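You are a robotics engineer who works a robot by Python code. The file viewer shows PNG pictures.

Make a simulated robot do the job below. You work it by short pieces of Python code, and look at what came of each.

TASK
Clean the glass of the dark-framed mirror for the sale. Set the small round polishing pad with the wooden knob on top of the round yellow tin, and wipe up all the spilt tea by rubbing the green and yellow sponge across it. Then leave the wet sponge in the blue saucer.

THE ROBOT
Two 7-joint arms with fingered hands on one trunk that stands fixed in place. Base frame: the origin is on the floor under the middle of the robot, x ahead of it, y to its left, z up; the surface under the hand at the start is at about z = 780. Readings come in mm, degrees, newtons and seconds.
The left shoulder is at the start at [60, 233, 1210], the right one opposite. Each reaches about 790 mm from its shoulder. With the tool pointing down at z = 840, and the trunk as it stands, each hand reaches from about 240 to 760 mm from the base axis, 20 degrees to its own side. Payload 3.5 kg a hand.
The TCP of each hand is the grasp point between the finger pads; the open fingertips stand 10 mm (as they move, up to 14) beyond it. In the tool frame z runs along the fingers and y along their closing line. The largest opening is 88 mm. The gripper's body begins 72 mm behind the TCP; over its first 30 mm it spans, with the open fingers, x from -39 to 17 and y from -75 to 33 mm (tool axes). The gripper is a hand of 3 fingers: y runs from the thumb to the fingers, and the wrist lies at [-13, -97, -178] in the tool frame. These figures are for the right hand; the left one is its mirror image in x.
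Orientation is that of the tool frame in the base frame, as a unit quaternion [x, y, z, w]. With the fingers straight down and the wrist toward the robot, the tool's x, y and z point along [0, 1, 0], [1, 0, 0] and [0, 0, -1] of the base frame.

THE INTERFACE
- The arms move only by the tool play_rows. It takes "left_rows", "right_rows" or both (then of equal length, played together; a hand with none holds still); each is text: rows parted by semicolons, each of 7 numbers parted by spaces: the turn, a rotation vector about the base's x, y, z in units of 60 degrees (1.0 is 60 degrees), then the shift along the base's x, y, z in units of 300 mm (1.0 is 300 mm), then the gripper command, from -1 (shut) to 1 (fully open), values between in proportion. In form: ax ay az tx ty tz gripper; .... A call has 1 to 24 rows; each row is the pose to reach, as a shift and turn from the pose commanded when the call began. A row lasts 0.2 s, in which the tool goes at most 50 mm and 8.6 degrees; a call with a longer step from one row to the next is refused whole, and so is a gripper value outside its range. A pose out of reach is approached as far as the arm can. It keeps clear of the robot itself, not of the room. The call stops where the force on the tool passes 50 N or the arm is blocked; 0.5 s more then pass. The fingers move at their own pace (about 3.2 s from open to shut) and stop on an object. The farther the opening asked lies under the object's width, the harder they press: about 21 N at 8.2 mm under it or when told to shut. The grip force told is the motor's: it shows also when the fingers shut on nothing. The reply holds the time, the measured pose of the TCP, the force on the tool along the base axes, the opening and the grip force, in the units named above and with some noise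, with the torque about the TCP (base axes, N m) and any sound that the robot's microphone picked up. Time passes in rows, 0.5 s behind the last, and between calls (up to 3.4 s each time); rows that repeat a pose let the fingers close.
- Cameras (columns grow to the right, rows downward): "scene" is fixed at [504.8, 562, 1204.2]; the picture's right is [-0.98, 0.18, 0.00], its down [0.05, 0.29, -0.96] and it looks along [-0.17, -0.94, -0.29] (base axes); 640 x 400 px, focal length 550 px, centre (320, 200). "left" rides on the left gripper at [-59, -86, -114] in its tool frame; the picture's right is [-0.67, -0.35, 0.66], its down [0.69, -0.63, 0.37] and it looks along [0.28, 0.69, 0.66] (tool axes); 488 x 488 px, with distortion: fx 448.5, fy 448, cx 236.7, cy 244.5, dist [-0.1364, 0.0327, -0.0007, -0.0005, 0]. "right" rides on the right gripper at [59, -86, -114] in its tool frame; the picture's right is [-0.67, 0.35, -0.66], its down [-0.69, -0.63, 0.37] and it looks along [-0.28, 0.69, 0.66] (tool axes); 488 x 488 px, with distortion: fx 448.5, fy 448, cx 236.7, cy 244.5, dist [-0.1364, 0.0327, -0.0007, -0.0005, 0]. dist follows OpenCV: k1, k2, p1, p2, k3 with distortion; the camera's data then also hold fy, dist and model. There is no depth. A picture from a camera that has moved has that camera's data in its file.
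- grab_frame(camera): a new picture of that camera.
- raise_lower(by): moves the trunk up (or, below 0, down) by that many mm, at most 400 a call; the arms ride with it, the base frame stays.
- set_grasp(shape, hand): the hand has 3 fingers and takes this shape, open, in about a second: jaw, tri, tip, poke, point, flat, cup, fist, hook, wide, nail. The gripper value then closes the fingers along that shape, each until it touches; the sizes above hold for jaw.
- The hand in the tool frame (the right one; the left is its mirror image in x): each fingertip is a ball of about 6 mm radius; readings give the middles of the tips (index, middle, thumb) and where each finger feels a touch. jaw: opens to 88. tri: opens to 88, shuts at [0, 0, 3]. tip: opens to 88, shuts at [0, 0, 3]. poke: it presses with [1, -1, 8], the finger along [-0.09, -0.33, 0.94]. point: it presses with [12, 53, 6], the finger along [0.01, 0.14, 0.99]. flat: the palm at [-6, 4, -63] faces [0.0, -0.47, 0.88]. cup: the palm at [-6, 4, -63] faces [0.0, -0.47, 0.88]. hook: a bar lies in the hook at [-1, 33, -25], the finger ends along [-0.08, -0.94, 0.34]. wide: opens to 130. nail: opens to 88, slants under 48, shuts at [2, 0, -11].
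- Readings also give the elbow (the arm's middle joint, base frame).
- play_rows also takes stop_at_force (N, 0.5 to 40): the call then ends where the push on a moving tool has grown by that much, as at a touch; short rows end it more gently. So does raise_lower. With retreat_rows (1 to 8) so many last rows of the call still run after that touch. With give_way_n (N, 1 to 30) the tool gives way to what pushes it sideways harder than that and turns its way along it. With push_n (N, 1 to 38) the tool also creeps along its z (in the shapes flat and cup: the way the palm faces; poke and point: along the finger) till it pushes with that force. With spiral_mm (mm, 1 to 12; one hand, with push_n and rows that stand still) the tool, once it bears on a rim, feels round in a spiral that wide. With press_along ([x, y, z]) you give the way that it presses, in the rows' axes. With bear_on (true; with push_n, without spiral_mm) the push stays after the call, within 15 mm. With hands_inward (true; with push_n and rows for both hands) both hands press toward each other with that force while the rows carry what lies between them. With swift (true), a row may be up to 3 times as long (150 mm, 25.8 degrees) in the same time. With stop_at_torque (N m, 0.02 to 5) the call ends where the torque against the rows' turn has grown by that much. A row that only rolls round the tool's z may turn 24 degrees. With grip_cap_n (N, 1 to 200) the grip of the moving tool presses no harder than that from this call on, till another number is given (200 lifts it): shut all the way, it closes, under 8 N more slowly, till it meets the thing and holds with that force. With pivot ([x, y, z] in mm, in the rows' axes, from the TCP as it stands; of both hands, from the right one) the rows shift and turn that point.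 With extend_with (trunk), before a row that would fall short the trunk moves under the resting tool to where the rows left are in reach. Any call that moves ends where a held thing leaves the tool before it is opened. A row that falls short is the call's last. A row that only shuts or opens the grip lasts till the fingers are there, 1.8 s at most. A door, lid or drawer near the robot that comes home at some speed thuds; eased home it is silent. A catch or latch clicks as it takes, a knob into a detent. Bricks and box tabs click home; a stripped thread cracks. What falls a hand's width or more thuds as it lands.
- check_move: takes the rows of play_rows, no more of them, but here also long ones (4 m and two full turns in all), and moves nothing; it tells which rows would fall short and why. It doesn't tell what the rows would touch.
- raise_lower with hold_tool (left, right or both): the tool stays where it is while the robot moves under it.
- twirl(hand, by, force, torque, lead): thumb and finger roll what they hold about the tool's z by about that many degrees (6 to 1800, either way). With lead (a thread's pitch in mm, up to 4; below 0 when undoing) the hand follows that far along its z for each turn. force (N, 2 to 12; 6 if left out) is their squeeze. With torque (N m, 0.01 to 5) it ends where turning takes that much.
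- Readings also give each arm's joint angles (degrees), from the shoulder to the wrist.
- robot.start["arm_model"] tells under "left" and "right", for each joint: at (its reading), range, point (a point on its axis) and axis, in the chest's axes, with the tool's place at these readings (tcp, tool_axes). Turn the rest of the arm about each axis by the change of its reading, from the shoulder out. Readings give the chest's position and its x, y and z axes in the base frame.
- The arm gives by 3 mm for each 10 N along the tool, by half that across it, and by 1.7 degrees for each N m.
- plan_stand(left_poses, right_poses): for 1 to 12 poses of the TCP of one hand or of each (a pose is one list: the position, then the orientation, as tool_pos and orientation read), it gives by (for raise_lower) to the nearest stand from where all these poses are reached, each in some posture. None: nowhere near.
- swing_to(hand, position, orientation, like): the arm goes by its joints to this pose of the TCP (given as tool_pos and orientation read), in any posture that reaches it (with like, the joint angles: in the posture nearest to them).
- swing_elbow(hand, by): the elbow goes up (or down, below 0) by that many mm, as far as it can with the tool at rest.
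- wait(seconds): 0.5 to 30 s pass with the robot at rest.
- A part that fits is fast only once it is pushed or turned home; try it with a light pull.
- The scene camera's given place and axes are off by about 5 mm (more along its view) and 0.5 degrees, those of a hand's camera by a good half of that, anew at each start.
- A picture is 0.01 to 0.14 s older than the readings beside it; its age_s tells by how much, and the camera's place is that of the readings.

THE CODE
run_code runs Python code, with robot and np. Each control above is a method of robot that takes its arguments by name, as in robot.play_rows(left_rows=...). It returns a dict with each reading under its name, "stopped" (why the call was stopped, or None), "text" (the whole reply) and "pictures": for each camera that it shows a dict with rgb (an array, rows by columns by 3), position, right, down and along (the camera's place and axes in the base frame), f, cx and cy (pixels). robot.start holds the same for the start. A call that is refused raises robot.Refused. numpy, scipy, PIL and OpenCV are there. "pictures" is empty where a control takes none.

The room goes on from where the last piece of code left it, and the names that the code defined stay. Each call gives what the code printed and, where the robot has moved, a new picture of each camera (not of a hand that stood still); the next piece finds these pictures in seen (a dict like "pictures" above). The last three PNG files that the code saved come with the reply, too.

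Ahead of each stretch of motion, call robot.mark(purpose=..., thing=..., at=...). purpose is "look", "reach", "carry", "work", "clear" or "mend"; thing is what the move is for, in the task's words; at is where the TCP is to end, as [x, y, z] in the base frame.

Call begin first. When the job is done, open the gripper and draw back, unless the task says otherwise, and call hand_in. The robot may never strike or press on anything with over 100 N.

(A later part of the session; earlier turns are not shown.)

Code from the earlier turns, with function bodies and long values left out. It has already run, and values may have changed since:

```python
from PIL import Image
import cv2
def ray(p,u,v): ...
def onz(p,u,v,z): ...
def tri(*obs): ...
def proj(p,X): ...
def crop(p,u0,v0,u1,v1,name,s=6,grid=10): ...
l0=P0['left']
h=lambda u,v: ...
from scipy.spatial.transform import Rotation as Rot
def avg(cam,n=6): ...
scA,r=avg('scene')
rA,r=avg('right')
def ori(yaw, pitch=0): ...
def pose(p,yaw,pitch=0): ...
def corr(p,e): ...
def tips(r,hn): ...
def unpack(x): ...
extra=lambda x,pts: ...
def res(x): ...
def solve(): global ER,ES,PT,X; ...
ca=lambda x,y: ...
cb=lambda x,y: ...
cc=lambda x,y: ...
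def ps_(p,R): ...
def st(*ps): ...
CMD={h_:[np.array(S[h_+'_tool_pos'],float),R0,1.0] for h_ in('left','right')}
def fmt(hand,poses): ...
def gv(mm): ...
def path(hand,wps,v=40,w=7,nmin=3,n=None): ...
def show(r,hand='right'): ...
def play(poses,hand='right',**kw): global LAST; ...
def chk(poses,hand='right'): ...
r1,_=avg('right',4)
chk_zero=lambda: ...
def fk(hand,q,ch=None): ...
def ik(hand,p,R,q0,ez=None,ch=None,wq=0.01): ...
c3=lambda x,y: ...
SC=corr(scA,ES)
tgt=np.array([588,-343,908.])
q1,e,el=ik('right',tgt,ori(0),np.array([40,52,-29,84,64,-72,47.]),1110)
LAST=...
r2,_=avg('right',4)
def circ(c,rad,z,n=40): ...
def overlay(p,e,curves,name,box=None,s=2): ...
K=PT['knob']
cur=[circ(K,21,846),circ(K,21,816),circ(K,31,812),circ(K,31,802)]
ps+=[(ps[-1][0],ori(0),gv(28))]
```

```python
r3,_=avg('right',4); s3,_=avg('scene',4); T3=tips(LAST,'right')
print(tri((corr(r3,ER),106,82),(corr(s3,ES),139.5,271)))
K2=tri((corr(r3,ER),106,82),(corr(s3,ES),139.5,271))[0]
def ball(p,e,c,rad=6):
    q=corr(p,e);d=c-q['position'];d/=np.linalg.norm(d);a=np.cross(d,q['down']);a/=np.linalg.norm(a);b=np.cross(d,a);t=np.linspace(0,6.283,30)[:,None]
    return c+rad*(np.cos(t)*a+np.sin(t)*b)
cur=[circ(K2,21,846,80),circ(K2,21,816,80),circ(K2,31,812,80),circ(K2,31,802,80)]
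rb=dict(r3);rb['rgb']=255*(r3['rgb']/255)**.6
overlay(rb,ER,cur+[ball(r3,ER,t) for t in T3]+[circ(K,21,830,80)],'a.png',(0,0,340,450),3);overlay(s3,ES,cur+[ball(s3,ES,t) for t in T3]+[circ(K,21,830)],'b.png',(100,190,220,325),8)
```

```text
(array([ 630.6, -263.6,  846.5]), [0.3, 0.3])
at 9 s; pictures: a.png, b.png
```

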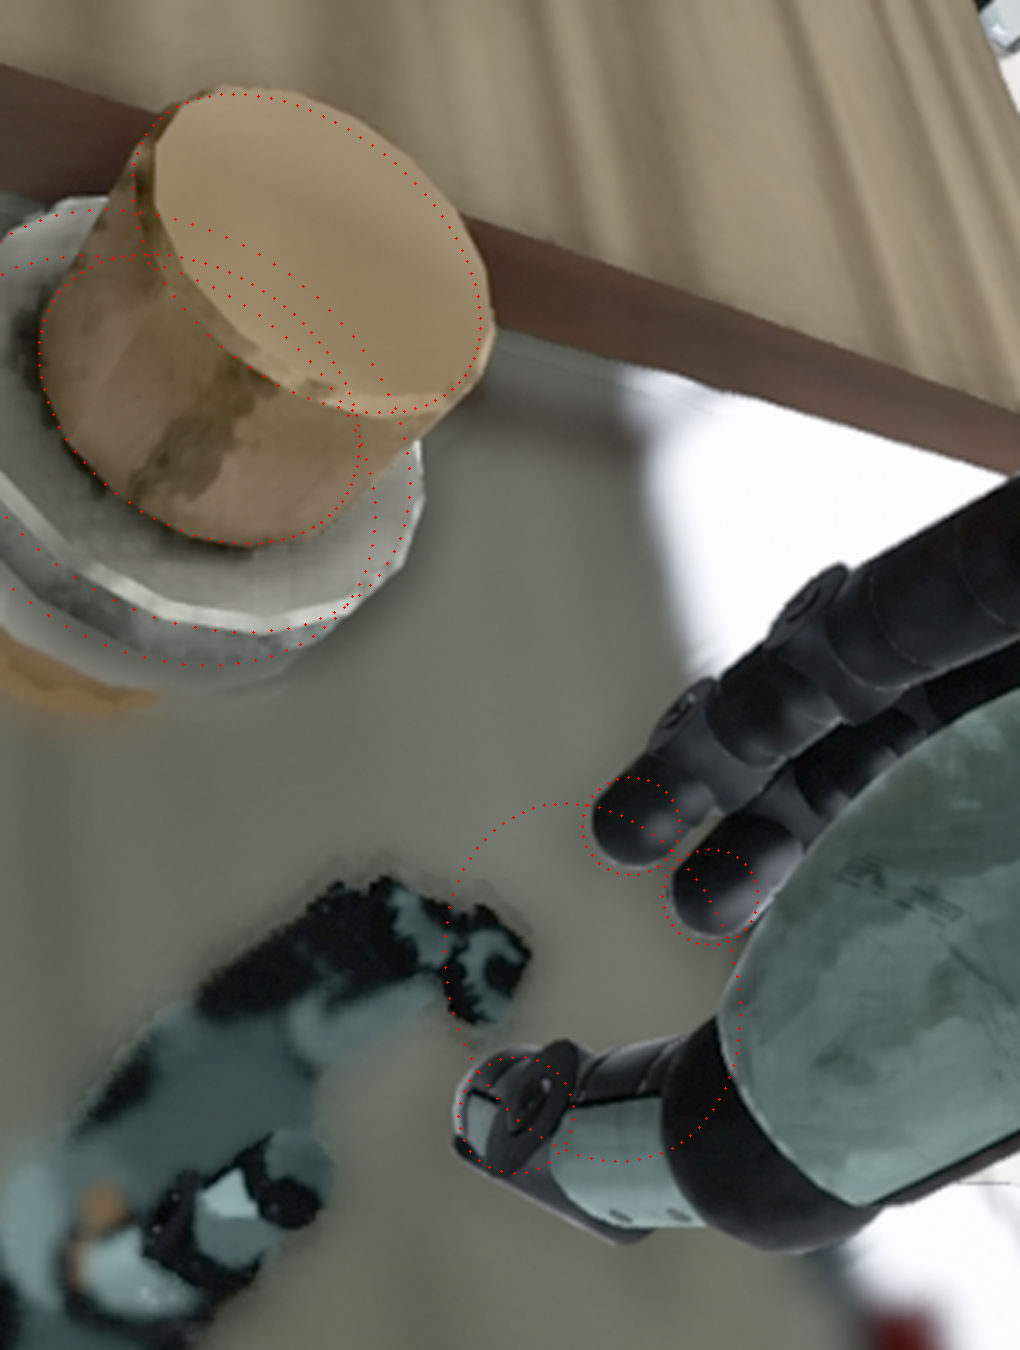

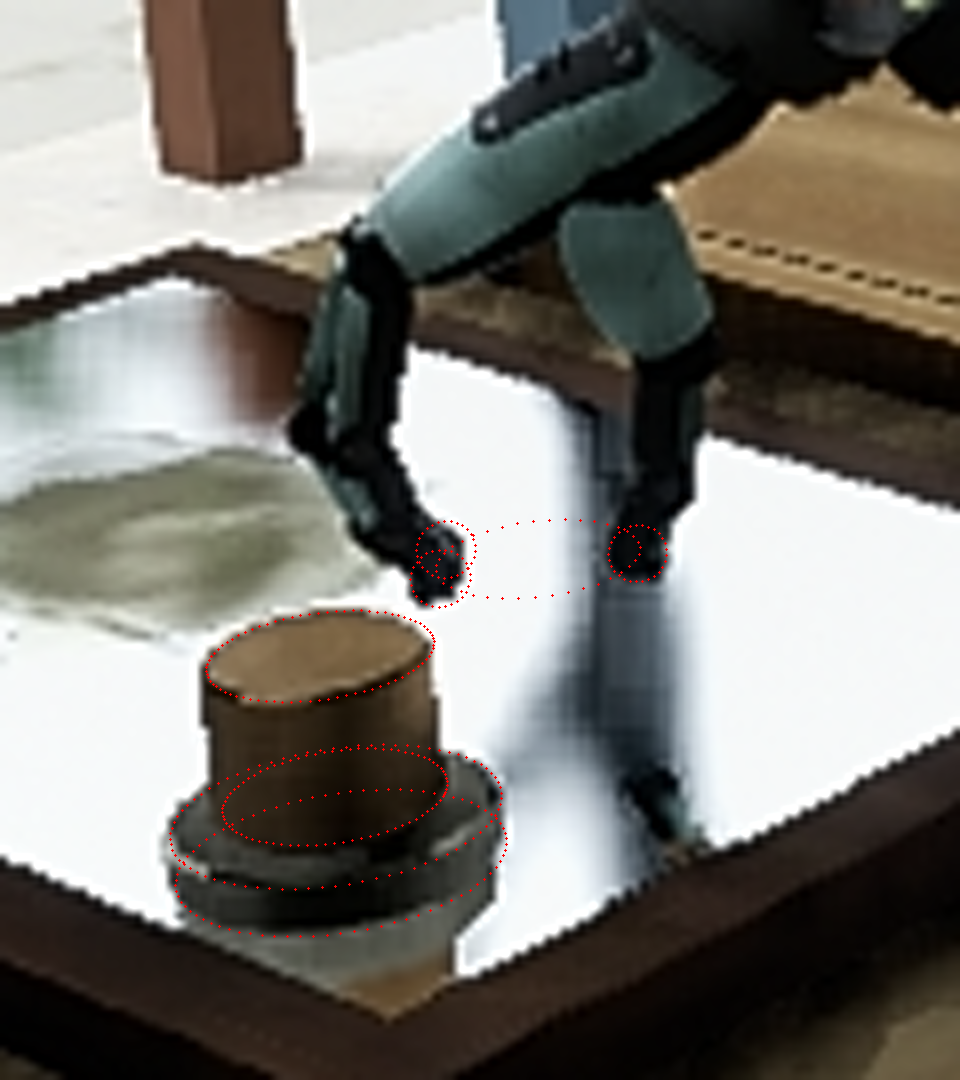

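```python
K2=tri((corr(r3,ER),108,81.5),(corr(s3,ES),139.5,271))[0];print(K2)
G=np.array([K2[0]+.8,K2[1]+3,832.])
robot.mark(purpose='mend',thing='small round polishing pad with the wooden knob',at=[float(v) for v in G])
r=robot.set_grasp(shape='tri',hand='right');show(r);LAST=r;CMD['right'][2]=1
def play(poses,hand='right',**kw):
    global LAST
    r=robot.play_rows(**{hand+'_rows':fmt(hand,poses)},**kw);LAST=r
    short=r['stopped'] or any('out of reach' in k for k in r)
    if short or 'push_n' in kw: CMD[hand]=[np.array(r[hand+'_tool_pos'],float),Rot.from_quat(r[hand+'_orientation']) if short else poses[-1][1],poses[-1][2]]
    else: CMD[hand]=[np.array(poses[-1][0],float),poses[-1][1],poses[-1][2]]
    print('\n'.join(l for l in r['text'].split('\n') if not l.startswith('left_' if hand=='right' else 'right_')));return r
def ok(poses,hand='right'):
    t=robot.check_move(**{hand+'_rows':fmt(hand,poses)})['text'];print(t);return t.startswith('every row')
ps=path('right',[([626,-318,834],ori(0),1),(G+[0,-15,0],ori(0),gv(80)),(G,ori(0),gv(70))],v=20)
ps+=[(G,ori(0),gv(50))]
if ok(ps): r=play(ps)
r4,_=avg('right',3);T4=tips(LAST,'right')
rb=dict(r4);rb['rgb']=255*(r4['rgb']/255)**.6
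overlay(rb,ER,[circ(K2,21,846,80),circ(K2,21,828,80),circ(K2,31,812,80)]+[ball(r4,ER,t) for t in T4],'a.png',(60,200,340,460),4)
```

```text
[ 630.8 -263.9  846.7]
stopped: None clock 9.7
  right_tool_pos [596.7, -341.4, 833.6]
  right_orientation [0.708, 0.706, 0.0, 0.0]
  right_contact_force [0.9, 0.0, 0.0]
  right_torque [-0.01, 0.01, -0.02]
  right_finger_gap 85.3
  right_gripper_force 0.1
  right_shape tri
  right_fingertips [[6.9, 48.4, 3.2], [-6.0, 49.0, 4.2], [0.3, -49.5, 1.8]]
  right_joint angles [44.9, 55.4, -46.2, 77.9, 62.4, -56.3, 49.7]
  right_elbow [233.9, -450.5, 1071.0]
  trunk travel left (down, up) [-267.0, 187.0]
  chest position [1.5, -2.4, 1192.1]
every row is in reach
right fingertips at the last pose, as now bent (base frame): [[680.0, -254.0, 829.0], [680.0, -268.0, 828.0], [583.0, -261.0, 830.0]]
clock: 13.1
right_tool_pos: [632.6, -260.7, 831.7]
right_orientation: [0.708, 0.706, 0.0, 0.0]
right_contact_force: [-0.6, 0.0, 1.2]
right_torque: [0.04, 0.04, -0.01]
right_finger_gap: 50.5
right_gripper_force: 0.1
right_shape: tri
right_fingertips: [[6.7, 31.0, 4.2], [-6.5, 29.8, 2.9], [-0.2, -31.7, 3.3]]
right_joint angles: [51.9, 43.3, -48.3, 70.9, 57.0, -61.7, 56.0]
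right_elbow: [275.7, -391.8, 1057.0]
right joints allow a turn about the tool's z of: [80.0, -60.0]
trunk travel left (down, up): [-267.0, 187.0]
chest position: [3.4, -1.2, 1191.1]
chest axes: [[0.9953, 0.0001, -0.0968], [0.0, 1.0, 0.0013], [0.0968, -0.0013, 0.9953]]
at 13 s; pictures: scene, right, a.png
```

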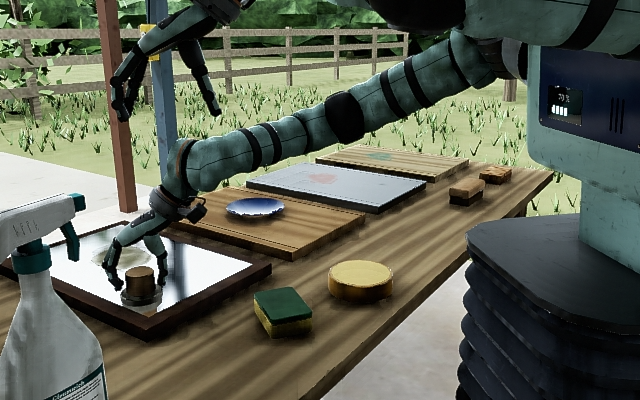

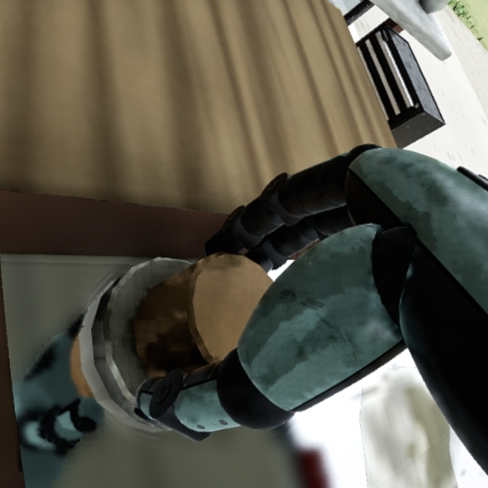

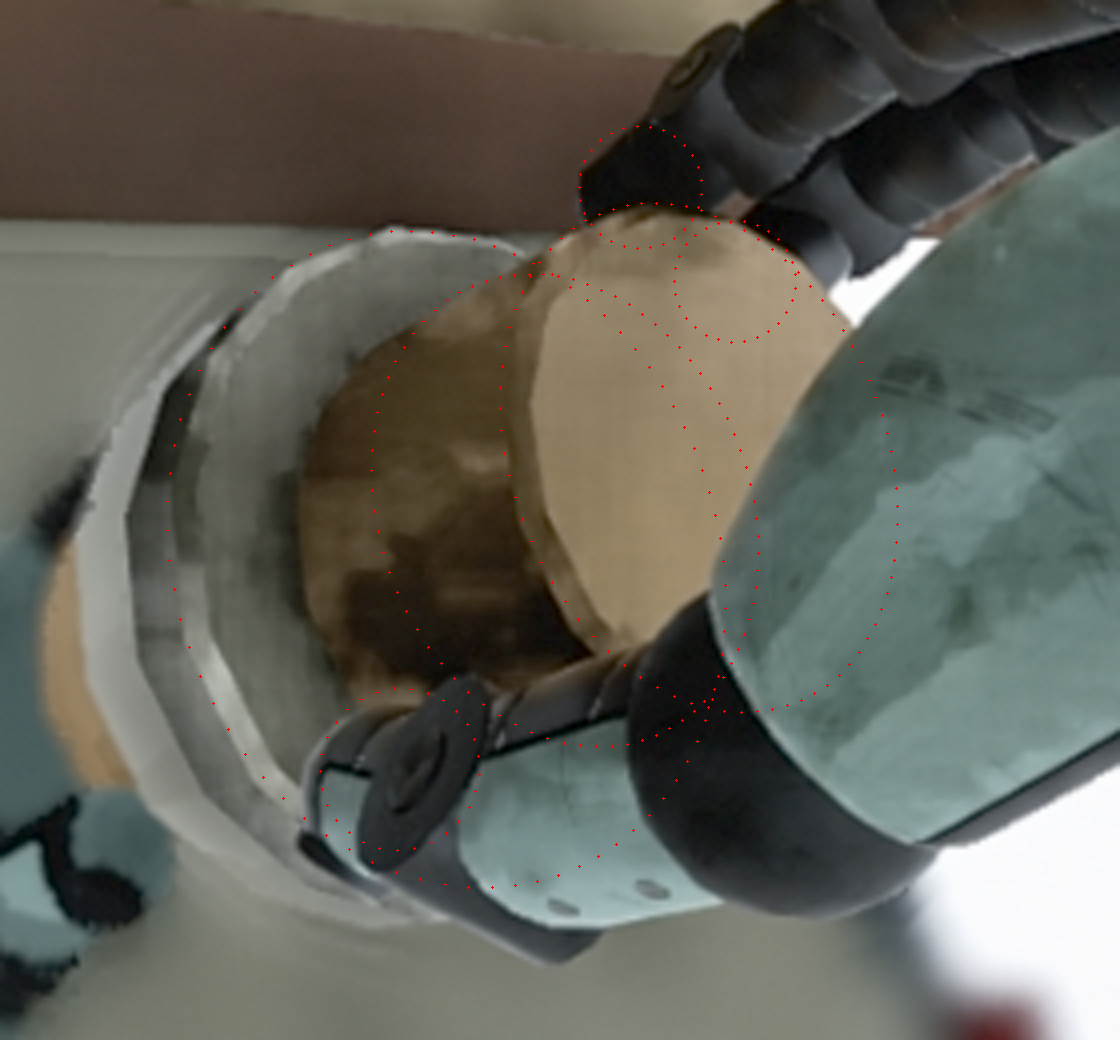

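```python
G=G+[-.8,-3.2,0]
robot.mark(purpose='mend',thing='small round polishing pad with the wooden knob',at=[float(v) for v in G])
r=play([(G,ori(0),gv(47)),(G,ori(0),gv(34))],grip_cap_n=5)
```

```text
clock: 14.5
right_tool_pos: [630.9, -263.5, 831.9]
right_orientation: [0.708, 0.706, 0.0, 0.0]
right_contact_force: [-0.5, 0.5, -0.2]
right_torque: [-0.01, -0.02, -0.01]
right_finger_gap: 38.3
right_gripper_force: 4.9
right_shape: tri
right_fingertips: [[8.0, 25.0, 3.1], [-6.4, 25.0, 3.3], [0.5, -25.0, 2.1]]
right_touch: [[5.7, 20.0, 3.1], [-5.7, 20.1, 2.3], [0.5, -21.6, 2.3]]
right_joint angles: [51.7, 43.7, -48.2, 70.8, 57.2, -61.4, 55.5]
right_elbow: [273.4, -395.0, 1057.2]
right joints allow a turn about the tool's z of: [80.0, -60.0]
trunk travel left (down, up): [-267.0, 187.0]
chest position: [3.5, -1.3, 1191.1]
chest axes: [[0.9953, 0.0001, -0.0969], [0.0, 1.0, 0.0013], [0.0969, -0.0013, 0.9953]]
at 14 s; pictures: scene, right
```

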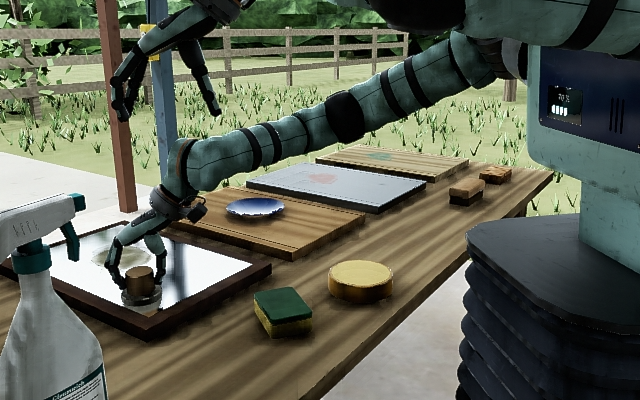

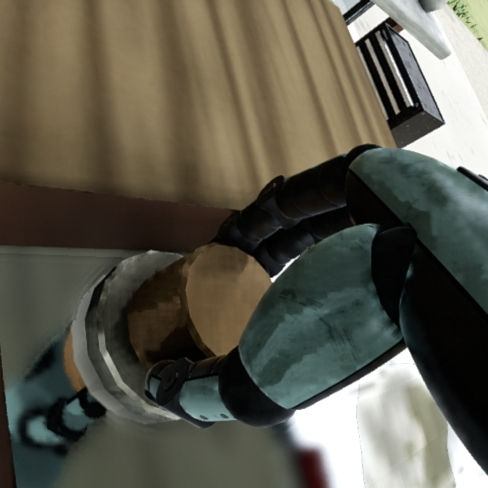

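```python
print(onz(SC,*ca(915,442),X[20]))
qq=np.array([onz(SC,*ca(*q),808.5)[:2] for q in[(915,335),(915,138),(688,236),(1142,236)]]);TIN=qq[:2].mean(0);print(qq,TIN)
g=gv(34)
robot.mark(purpose='carry',thing='small round polishing pad with the wooden knob',at=[float(TIN[0]),float(TIN[1]),838])
ps=path('right',[([628,-264,856],ori(0),g),([570,-268,874],ori(7),g),([430,-274,876],ori(28),g),([310,-275,868],ori(46),g),([TIN[0],TIN[1],852],ori(50),g)],v=22,w=5)
print(len(ps))
if ok(ps): r=play(ps)
r5,_=avg('right',3);s5,_=avg('scene',3)
cur=[circ(TIN,56,808.5,90),circ(TIN,56,781,90),circ(LAST['right_tool_pos'],31,LAST['right_tool_pos'][2]-29.5)]
overlay(r5,ER,cur,'a.png');overlay(s5,ES,cur,'b.png',(300,200,420,320),8)
```

```text
[ 288.1 -220.6  780.9]
[[ 288.9 -220.2]
 [ 259.8 -329.9]
 [ 329.3 -282.4]
 [ 221.  -261.9]] [ 274.4 -275. ]
20
every row is in reach
right fingertips at the last pose, as now bent (base frame): [[285.0, -251.0, 849.0], [296.0, -260.0, 849.0], [258.0, -294.0, 850.0]]
clock: 19.1
right_tool_pos: [275.2, -274.7, 852.2]
right_orientation: [0.34, 0.94, 0.0, -0.002]
right_contact_force: [-0.6, 0.1, -1.1]
right_torque: [-0.02, -0.01, 0.01]
right_finger_gap: 35.2
right_gripper_force: 4.6
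right_shape: tri
right_fingertips: [[7.1, 23.7, 4.4], [-8.3, 22.8, 4.3], [-0.1, -25.8, 3.0]]
right_touch: [[5.4, 18.7, 3.7], [-5.5, 18.2, 3.8], [0.7, -21.1, 3.3]]
right_joint angles: [7.5, 94.7, -45.4, 137.8, 52.8, -25.7, 23.0]
right_elbow: [71.0, -540.1, 1191.6]
right joints allow a turn about the tool's z of: [20.0, 0.0]
trunk travel left (down, up): [-267.0, 187.0]
chest position: [1.9, -2.2, 1192.1]
chest axes: [[0.9954, 0.0001, -0.0957], [0.0, 1.0, 0.0018], [0.0957, -0.0018, 0.9954]]
at 19 s; pictures: scene, right, a.png, b.png
```

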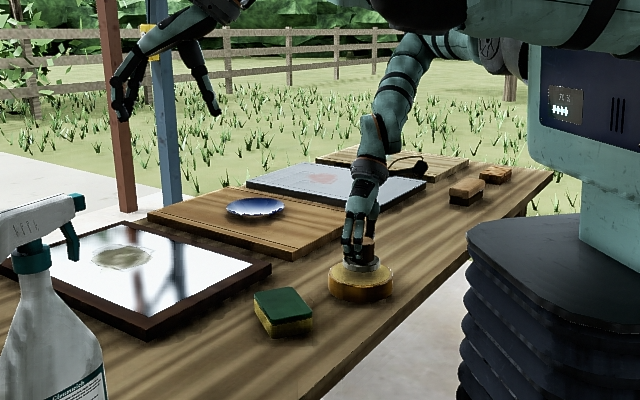

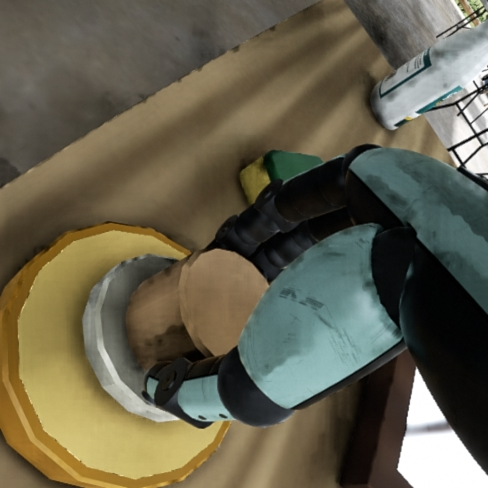

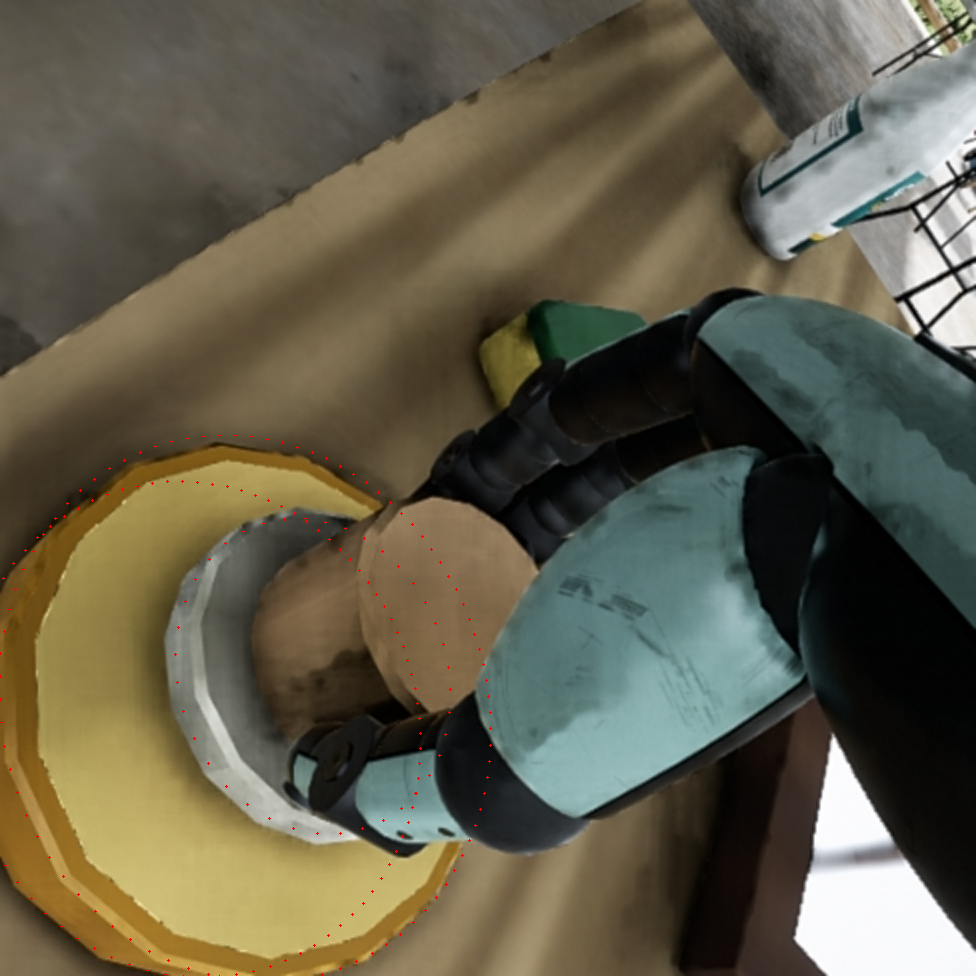

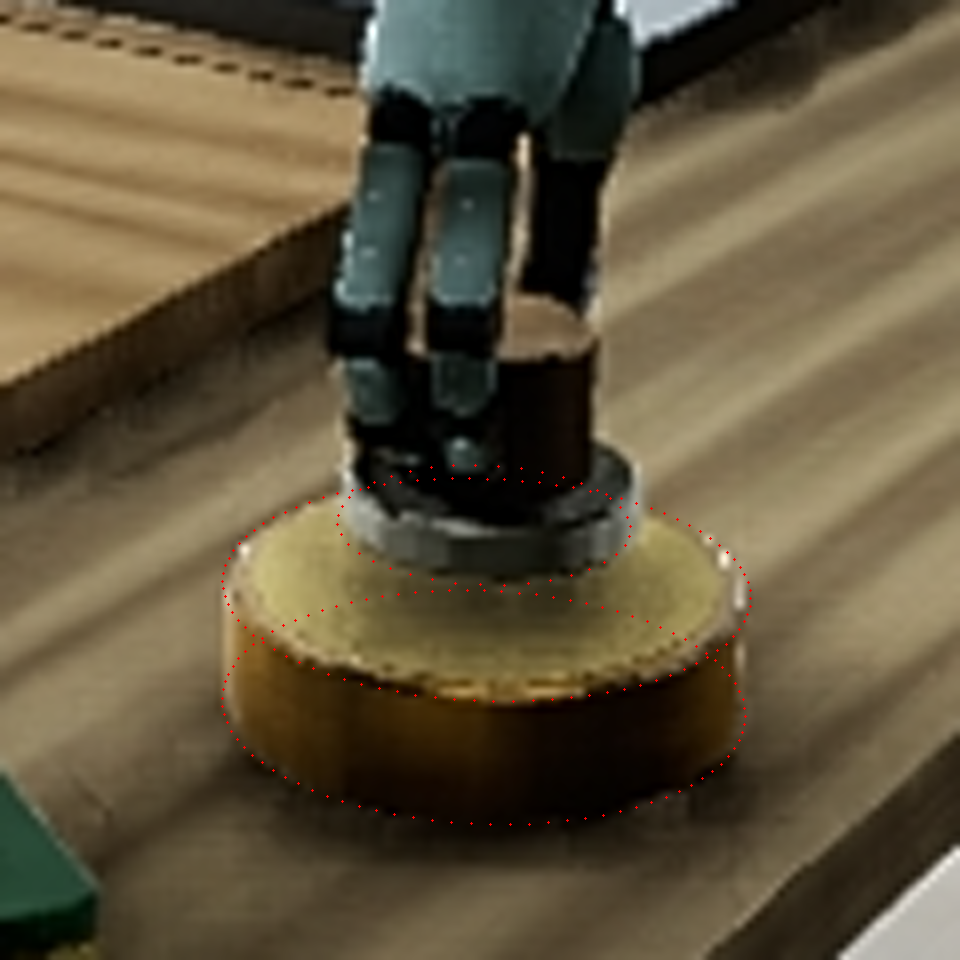

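```python
robot.mark(purpose='carry',thing='small round polishing pad with the wooden knob',at=[float(TIN[0]),float(TIN[1]),838])
ps=[([TIN[0]+.5,TIN[1],z],ori(50),g) for z in(848,844,841,839,837.5,836.5)]
r=play(ps,stop_at_force=3)
```

```text
clock: 21.0
right_tool_pos: [274.8, -275.5, 838.2]
right_orientation: [0.34, 0.94, 0.0, -0.002]
right_contact_force: [0.1, 0.1, 0.6]
right_torque: [-0.03, 0.01, 0.02]
right_finger_gap: 35.3
right_gripper_force: 3.8
right_shape: tri
right_fingertips: [[7.8, 23.1, 2.1], [-7.6, 22.2, 2.9], [-0.1, -24.9, 2.0]]
right_touch: [[6.0, 18.8, 2.9], [-6.0, 18.4, 3.0], [0.7, -20.3, 2.6]]
right_joint angles: [7.0, 92.1, -46.3, 135.9, 51.5, -26.0, 22.1]
right_elbow: [70.6, -539.5, 1181.7]
right joints allow a turn about the tool's z of: [40.0, 0.0]
trunk travel left (down, up): [-268.0, 186.0]
chest position: [1.6, -2.3, 1192.1]
chest axes: [[0.9954, 0.0002, -0.0954], [0.0, 1.0, 0.0018], [0.0954, -0.0018, 0.9954]]
stopped in row 6 (right hand): the force on the tool changed by as much as was asked; the commanded pose now lies on the row's line, as far along as the tool got
at 21 s; pictures: scene, right
```

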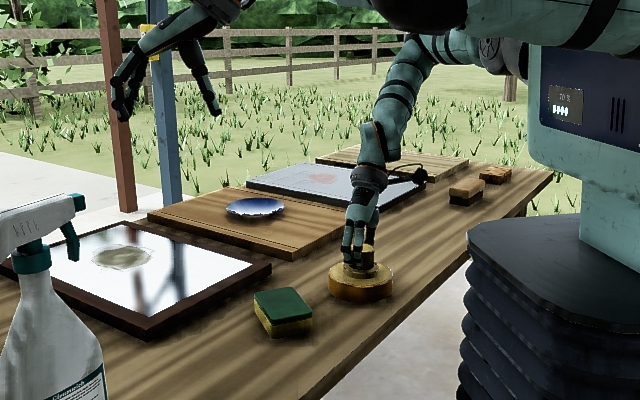

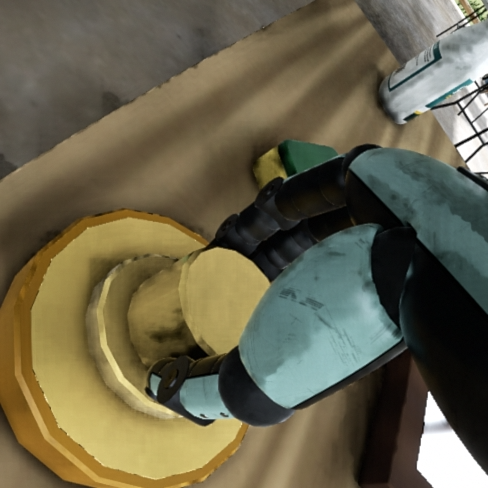

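```python
c=CMD['right'][0].copy();CMD['right'][1]=ori(50)
robot.mark(purpose='clear',thing='small round polishing pad with the wooden knob',at=[float(c[0]),float(c[1]),878])
p1=[(c,ori(50),gv(62))]
CMD['right'][2]=gv(62)
p2=path('right',[(c+[1,0,36],ori(50),gv(74)),([305,-262,886],ori(45),gv(80))],v=20,w=5)
CMD['right'][2]=g
if ok(p1+p2):
    r=play(p1+p2)
    robot.mark(purpose='reach',thing='green and yellow sponge',at=[420,-189,803])
    ps=path('right',[([350,-230,884],ori(32),1),([400,-196,866],ori(14),1)],v=25,w=6)
    if ok(ps): r=play(ps)
r6,_=avg('right',4)
def rect(c,yaw,a,b,z,n=15):
    u=np.array([np.cos(np.radians(yaw)),np.sin(np.radians(yaw))]);w=np.array([-u[1],u[0]]);C=[np.array(c[:2])+i*u*a/2+j*w*b/2 for i,j in[(1,1),(1,-1),(-1,-1),(-1,1),(1,1)]]
    return np.array([np.r_[C[i]+(C[i+1]-C[i])*t,z] for i in range(4) for t in np.linspace(0,1,n)])
cur=[rect([419.7,-189],12.4,65.5,92,812),rect([419.7,-189],12.4,65.5,92,781)]
overlay(r6,ER,cur,'a.png');overlay(scA,ES,cur,'b.png',(240,275,330,350),10)
```

```text
every row is in reach
right fingertips at the last pose, as now bent (base frame): [[316.0, -240.0, 883.0], [326.0, -252.0, 883.0], [287.0, -279.0, 884.0]]
clock: 23.9
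right_tool_pos: [304.0, -261.7, 886.6]
right_orientation: [0.384, 0.923, 0.001, -0.001]
right_contact_force: [-0.2, -0.1, -1.0]
right_torque: [-0.02, 0.02, -0.02]
right_finger_gap: 78.9
right_gripper_force: 0.1
right_shape: tri
right_fingertips: [[7.7, 45.0, 3.2], [-7.2, 47.0, 3.0], [-0.2, -46.0, 2.0]]
right_joint angles: [13.5, 94.1, -41.7, 140.3, 58.4, -35.1, 33.1]
right_elbow: [82.7, -537.7, 1196.4]
right joints allow a turn about the tool's z of: [10.0, 0.0]
trunk travel left (down, up): [-268.0, 186.0]
chest position: [1.7, -2.2, 1192.1]
chest axes: [[0.9954, 0.0001, -0.0956], [0.0, 1.0, 0.0017], [0.0956, -0.0017, 0.9954]]
every row is in reach
right fingertips at the last pose, as now bent (base frame): [[442.0, -177.0, 863.0], [446.0, -191.0, 863.0], [355.0, -207.0, 864.0]]
clock: 25.8
right_tool_pos: [399.4, -196.3, 865.4]
right_orientation: [0.617, 0.787, 0.0, -0.003]
right_contact_force: [-0.1, -0.6, 0.0]
right_torque: [0.0, -0.03, 0.03]
right_finger_gap: 81.2
right_gripper_force: 0.0
right_shape: tri
right_fingertips: [[8.4, 50.4, 1.9], [-6.4, 49.6, 2.9], [-0.9, -49.9, 0.9]]
right_joint angles: [27.3, 59.6, -44.1, 130.9, 51.2, -83.6, 78.9]
right_elbow: [160.8, -478.5, 1041.7]
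right joints allow a turn about the tool's z of: [60.0, -290.0]
trunk travel left (down, up): [-268.0, 186.0]
chest position: [2.2, -2.3, 1192.3]
chest axes: [[0.9954, 0.0001, -0.0961], [0.0, 1.0, 0.0012], [0.0961, -0.0012, 0.9954]]
at 26 s; pictures: scene, right, a.png, b.png
```

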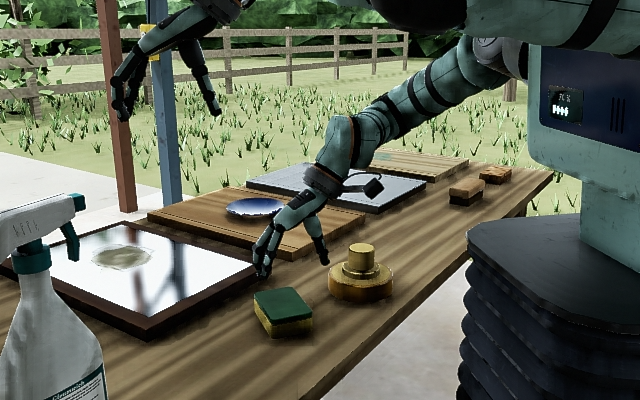

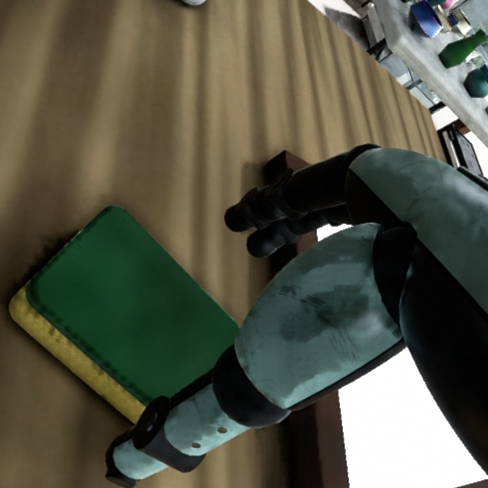

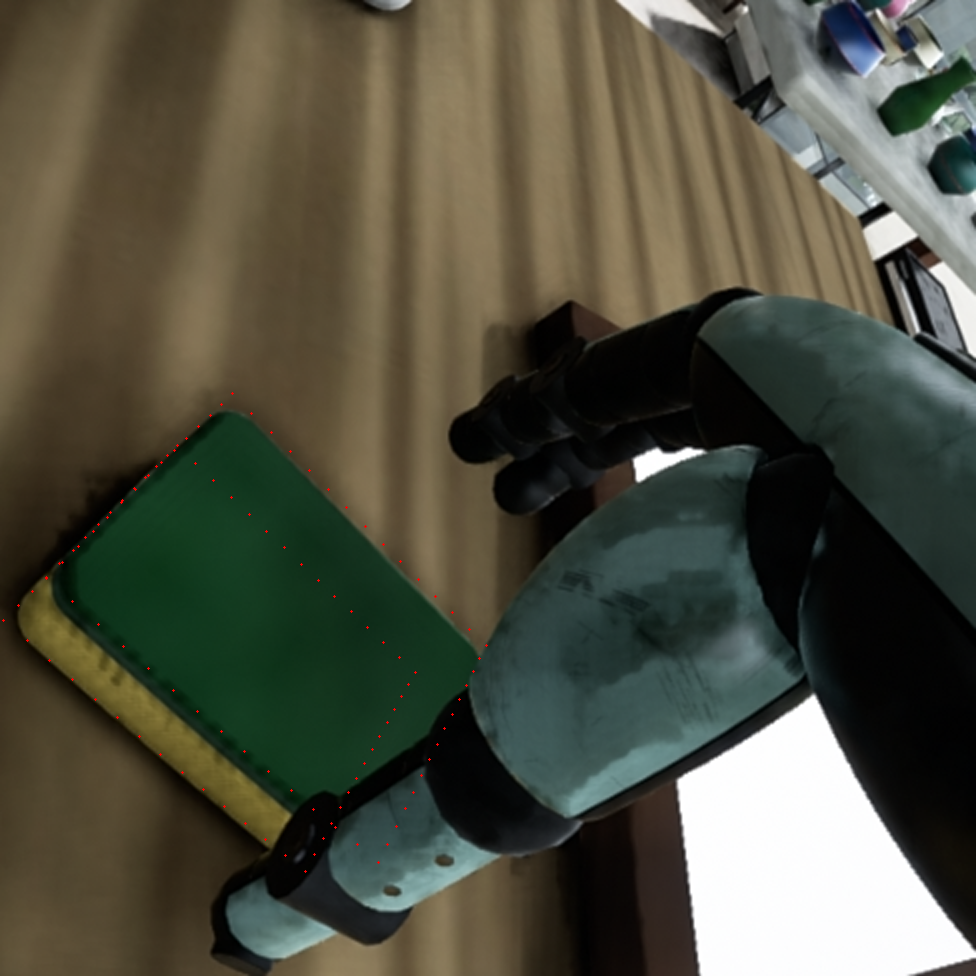

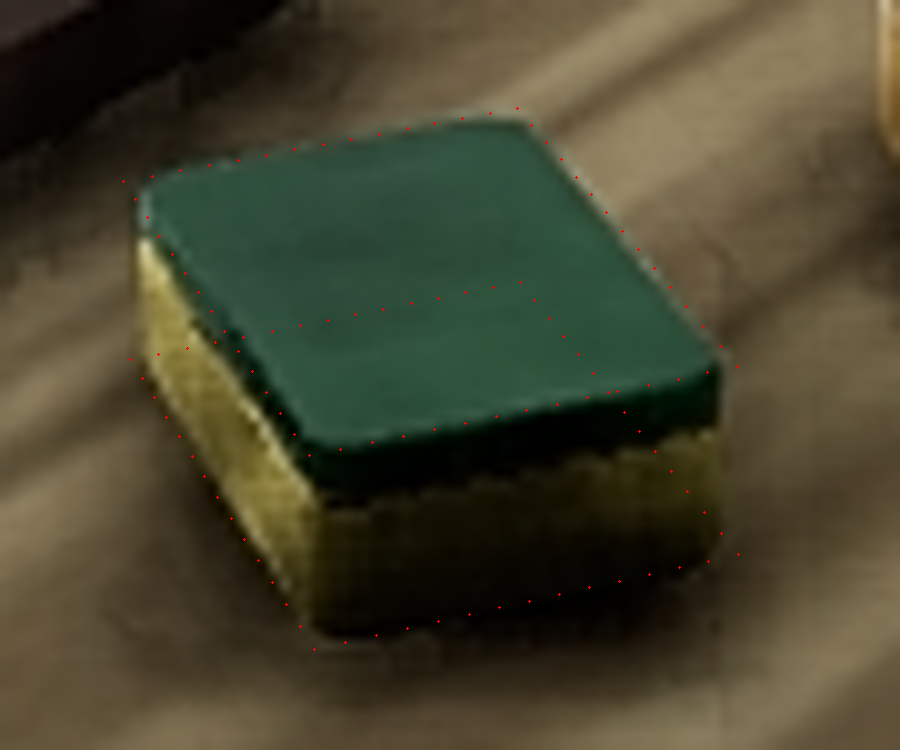

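```python
ZG=802.3
def topdown(p,e,x0=560,x1=820,y0=-570,y1=-310,z=ZG,s=2.2,gam=1):
    # picture: up = +x, left = +y
    xs=np.arange(x1,x0,-1/s);ys=np.arange(y1,y0,-1/s);XX,YY=np.meshgrid(xs,ys,indexing='ij')
    uv=proj(corr(p,e),np.c_[XX.ravel(),YY.ravel(),np.full(XX.size,z)]).reshape(*XX.shape,2).astype(np.float32)
    im=cv2.remap((255*(np.array(p['rgb'])/255.)**gam).astype(np.uint8),uv[...,0],uv[...,1],cv2.INTER_CUBIC)
    for x in range(x0,x1,20):
        for y in range(y0+10 if y0%20 else y0,y1,20): cv2.circle(im,(int((y1-y)*s),int((x1-x)*s)),1,(255,0,0),-1)
        if x%40==0: cv2.putText(im,str(x),(0,int((x1-x)*s)+4),0,.4,(255,0,0),1)
    for y in range(y0,y1,10):
        if y%40==0: cv2.putText(im,str(y),(int((y1-y)*s)-18,10),0,.4,(255,0,0),1)
    return im
Image.fromarray(np.vstack([np.hstack([topdown(scA,ES,gam=2),topdown(rA,ER)]),np.hstack([topdown(r1,ER),topdown(r4,ER,gam=2)])])).save('a.png')
for pitch in(0,5):
    print(pitch,[(d,st(pose([692+d*.95,-440-d*.31,824],-20,pitch))) for d in(40,45,50,55,60,65,70,80)])
print('near+far',[st(pose([735,-454,824],-20),pose([620,-400,824],-20),pose([431,-660,840],-45))])
print('bottle',onz(corr(r5,ER),384,104,781),onz(l0,345,388,781),tri((SC,30,258),(l0,224,346)))
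```

```text
0 [(40, 'by: -200.0'), (45, 'by: -200.0'), (50, 'by: -200.0'), (55, 'by: -200.0'), (60, 'by: -200.0'), (65, 'by: None'), (70, 'by: None'), (80, 'by: None')]
5 [(40, 'by: -200.0'), (45, 'by: -200.0'), (50, 'by: -200.0'), (55, 'by: -200.0'), (60, 'by: -200.0'), (65, 'by: -200.0'), (70, 'by: -200.0'), (80, 'by: None')]
near+far ['by: -200.0']
bottle [682.9  34.3 781. ] [655.    8.4 781. ] (array([677.2,   9.5, 979.1]), [15.7, 15.7])
at 29 s; pictures: scene, a.png
```

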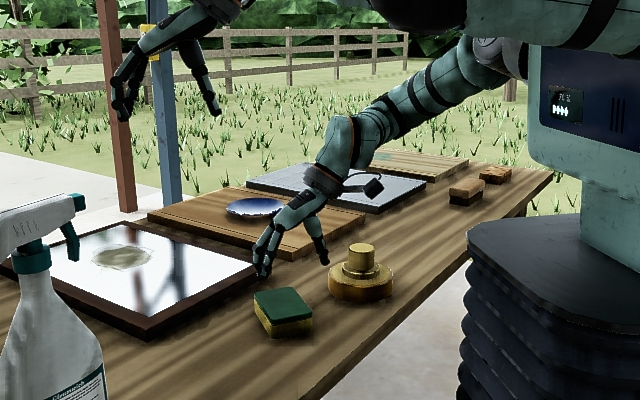

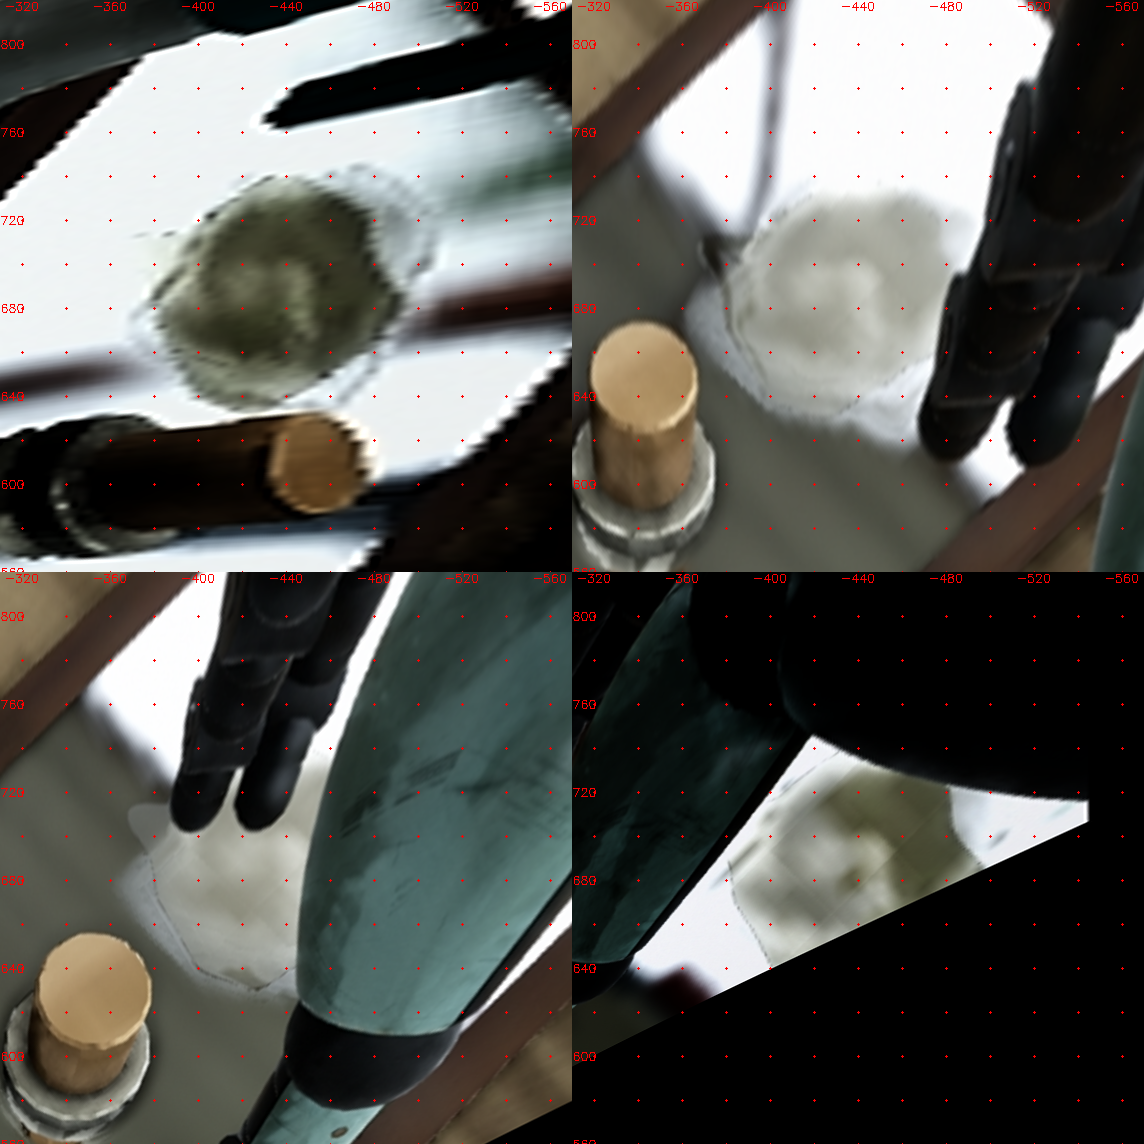

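```python
SP=np.array([419.2,-189.2,803.]);Rs=ori(12.4)
robot.mark(purpose='reach',thing='green and yellow sponge',at=[float(v) for v in SP])
ps=path('right',[(SP+[-2,-.5,32],Rs,1),(SP,Rs,1)],v=18,w=5)
g=gv(50)
ps+=[(SP,Rs,g)]
if ok(ps): r=play(ps,grip_cap_n=12)
```

```text
every row is in reach
right fingertips at the last pose, as now bent (base frame): [[466.0, -170.0, 801.0], [470.0, -185.0, 800.0], [370.0, -199.0, 802.0]]
clock: 31.7
right_tool_pos: [418.7, -188.2, 803.6]
right_orientation: [0.626, 0.78, -0.002, 0.0]
right_contact_force: [-0.6, -0.2, 1.0]
right_torque: [0.03, -0.01, 0.01]
right_finger_gap: 42.6
right_gripper_force: 3.4
right_shape: tri
right_fingertips: [[6.3, 29.6, 3.9], [-7.3, 30.4, 3.1], [0.0, -25.5, 2.1]]
right_joint angles: [25.5, 52.0, -48.2, 119.2, 40.5, -76.2, 75.0]
right_elbow: [158.0, -452.4, 1009.2]
right joints allow a turn about the tool's z of: [90.0, -290.0]
trunk travel left (down, up): [-268.0, 186.0]
chest position: [2.0, -2.4, 1192.3]
chest axes: [[0.9954, 0.0001, -0.0959], [0.0, 1.0, 0.0013], [0.0959, -0.0013, 0.9954]]
at 32 s; pictures: scene, right
```

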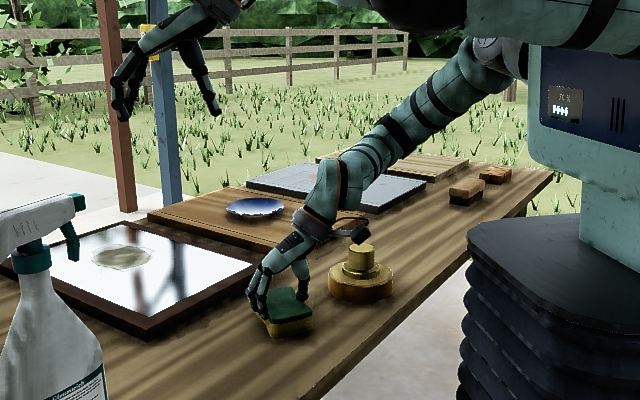

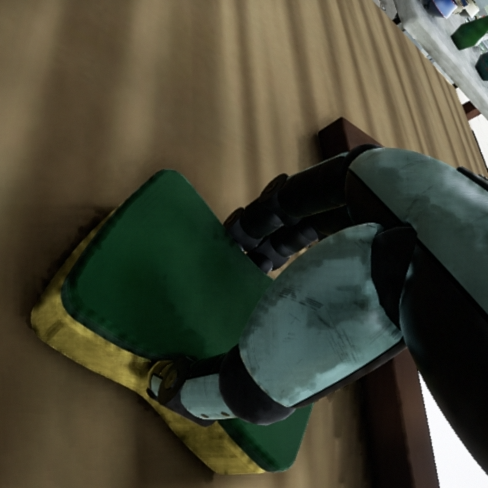

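```python
g=gv(38)
robot.mark(purpose='reach',thing='green and yellow sponge',at=[float(v) for v in SP])
r=play([(SP,Rs,g)])
r7,_=avg('right',3);s7,_=avg('scene',4)
br=lambda p,gm=.6:dict(p,rgb=255*(np.array(p['rgb'])/255)**gm)
crop(br(s7),230,250,340,350,'a.png',9);crop(br(r7),10,150,340,488,'b.png',3)
```

```text
clock: 32.6
right_tool_pos: [418.8, -188.2, 803.6]
right_orientation: [0.626, 0.78, -0.002, 0.0]
right_contact_force: [0.5, -0.4, 0.6]
right_mean force: [0.37, -0.15, 0.22]
right_torque: [-0.01, 0.01, -0.03]
right_finger_gap: 36.5
right_gripper_force: 3.6
right_shape: tri
right_fingertips: [[7.3, 25.6, 3.7], [-7.2, 25.5, 2.9], [0.9, -21.6, 1.8]]
right_joint angles: [25.5, 52.0, -48.2, 119.2, 40.5, -76.2, 75.0]
right_elbow: [158.0, -452.4, 1009.2]
right joints allow a turn about the tool's z of: [90.0, -290.0]
trunk travel left (down, up): [-268.0, 186.0]
chest position: [2.0, -2.4, 1192.3]
chest axes: [[0.9954, 0.0001, -0.096], [0.0, 1.0, 0.0013], [0.096, -0.0013, 0.9954]]
at 33 s; pictures: scene, right, a.png, b.png
```

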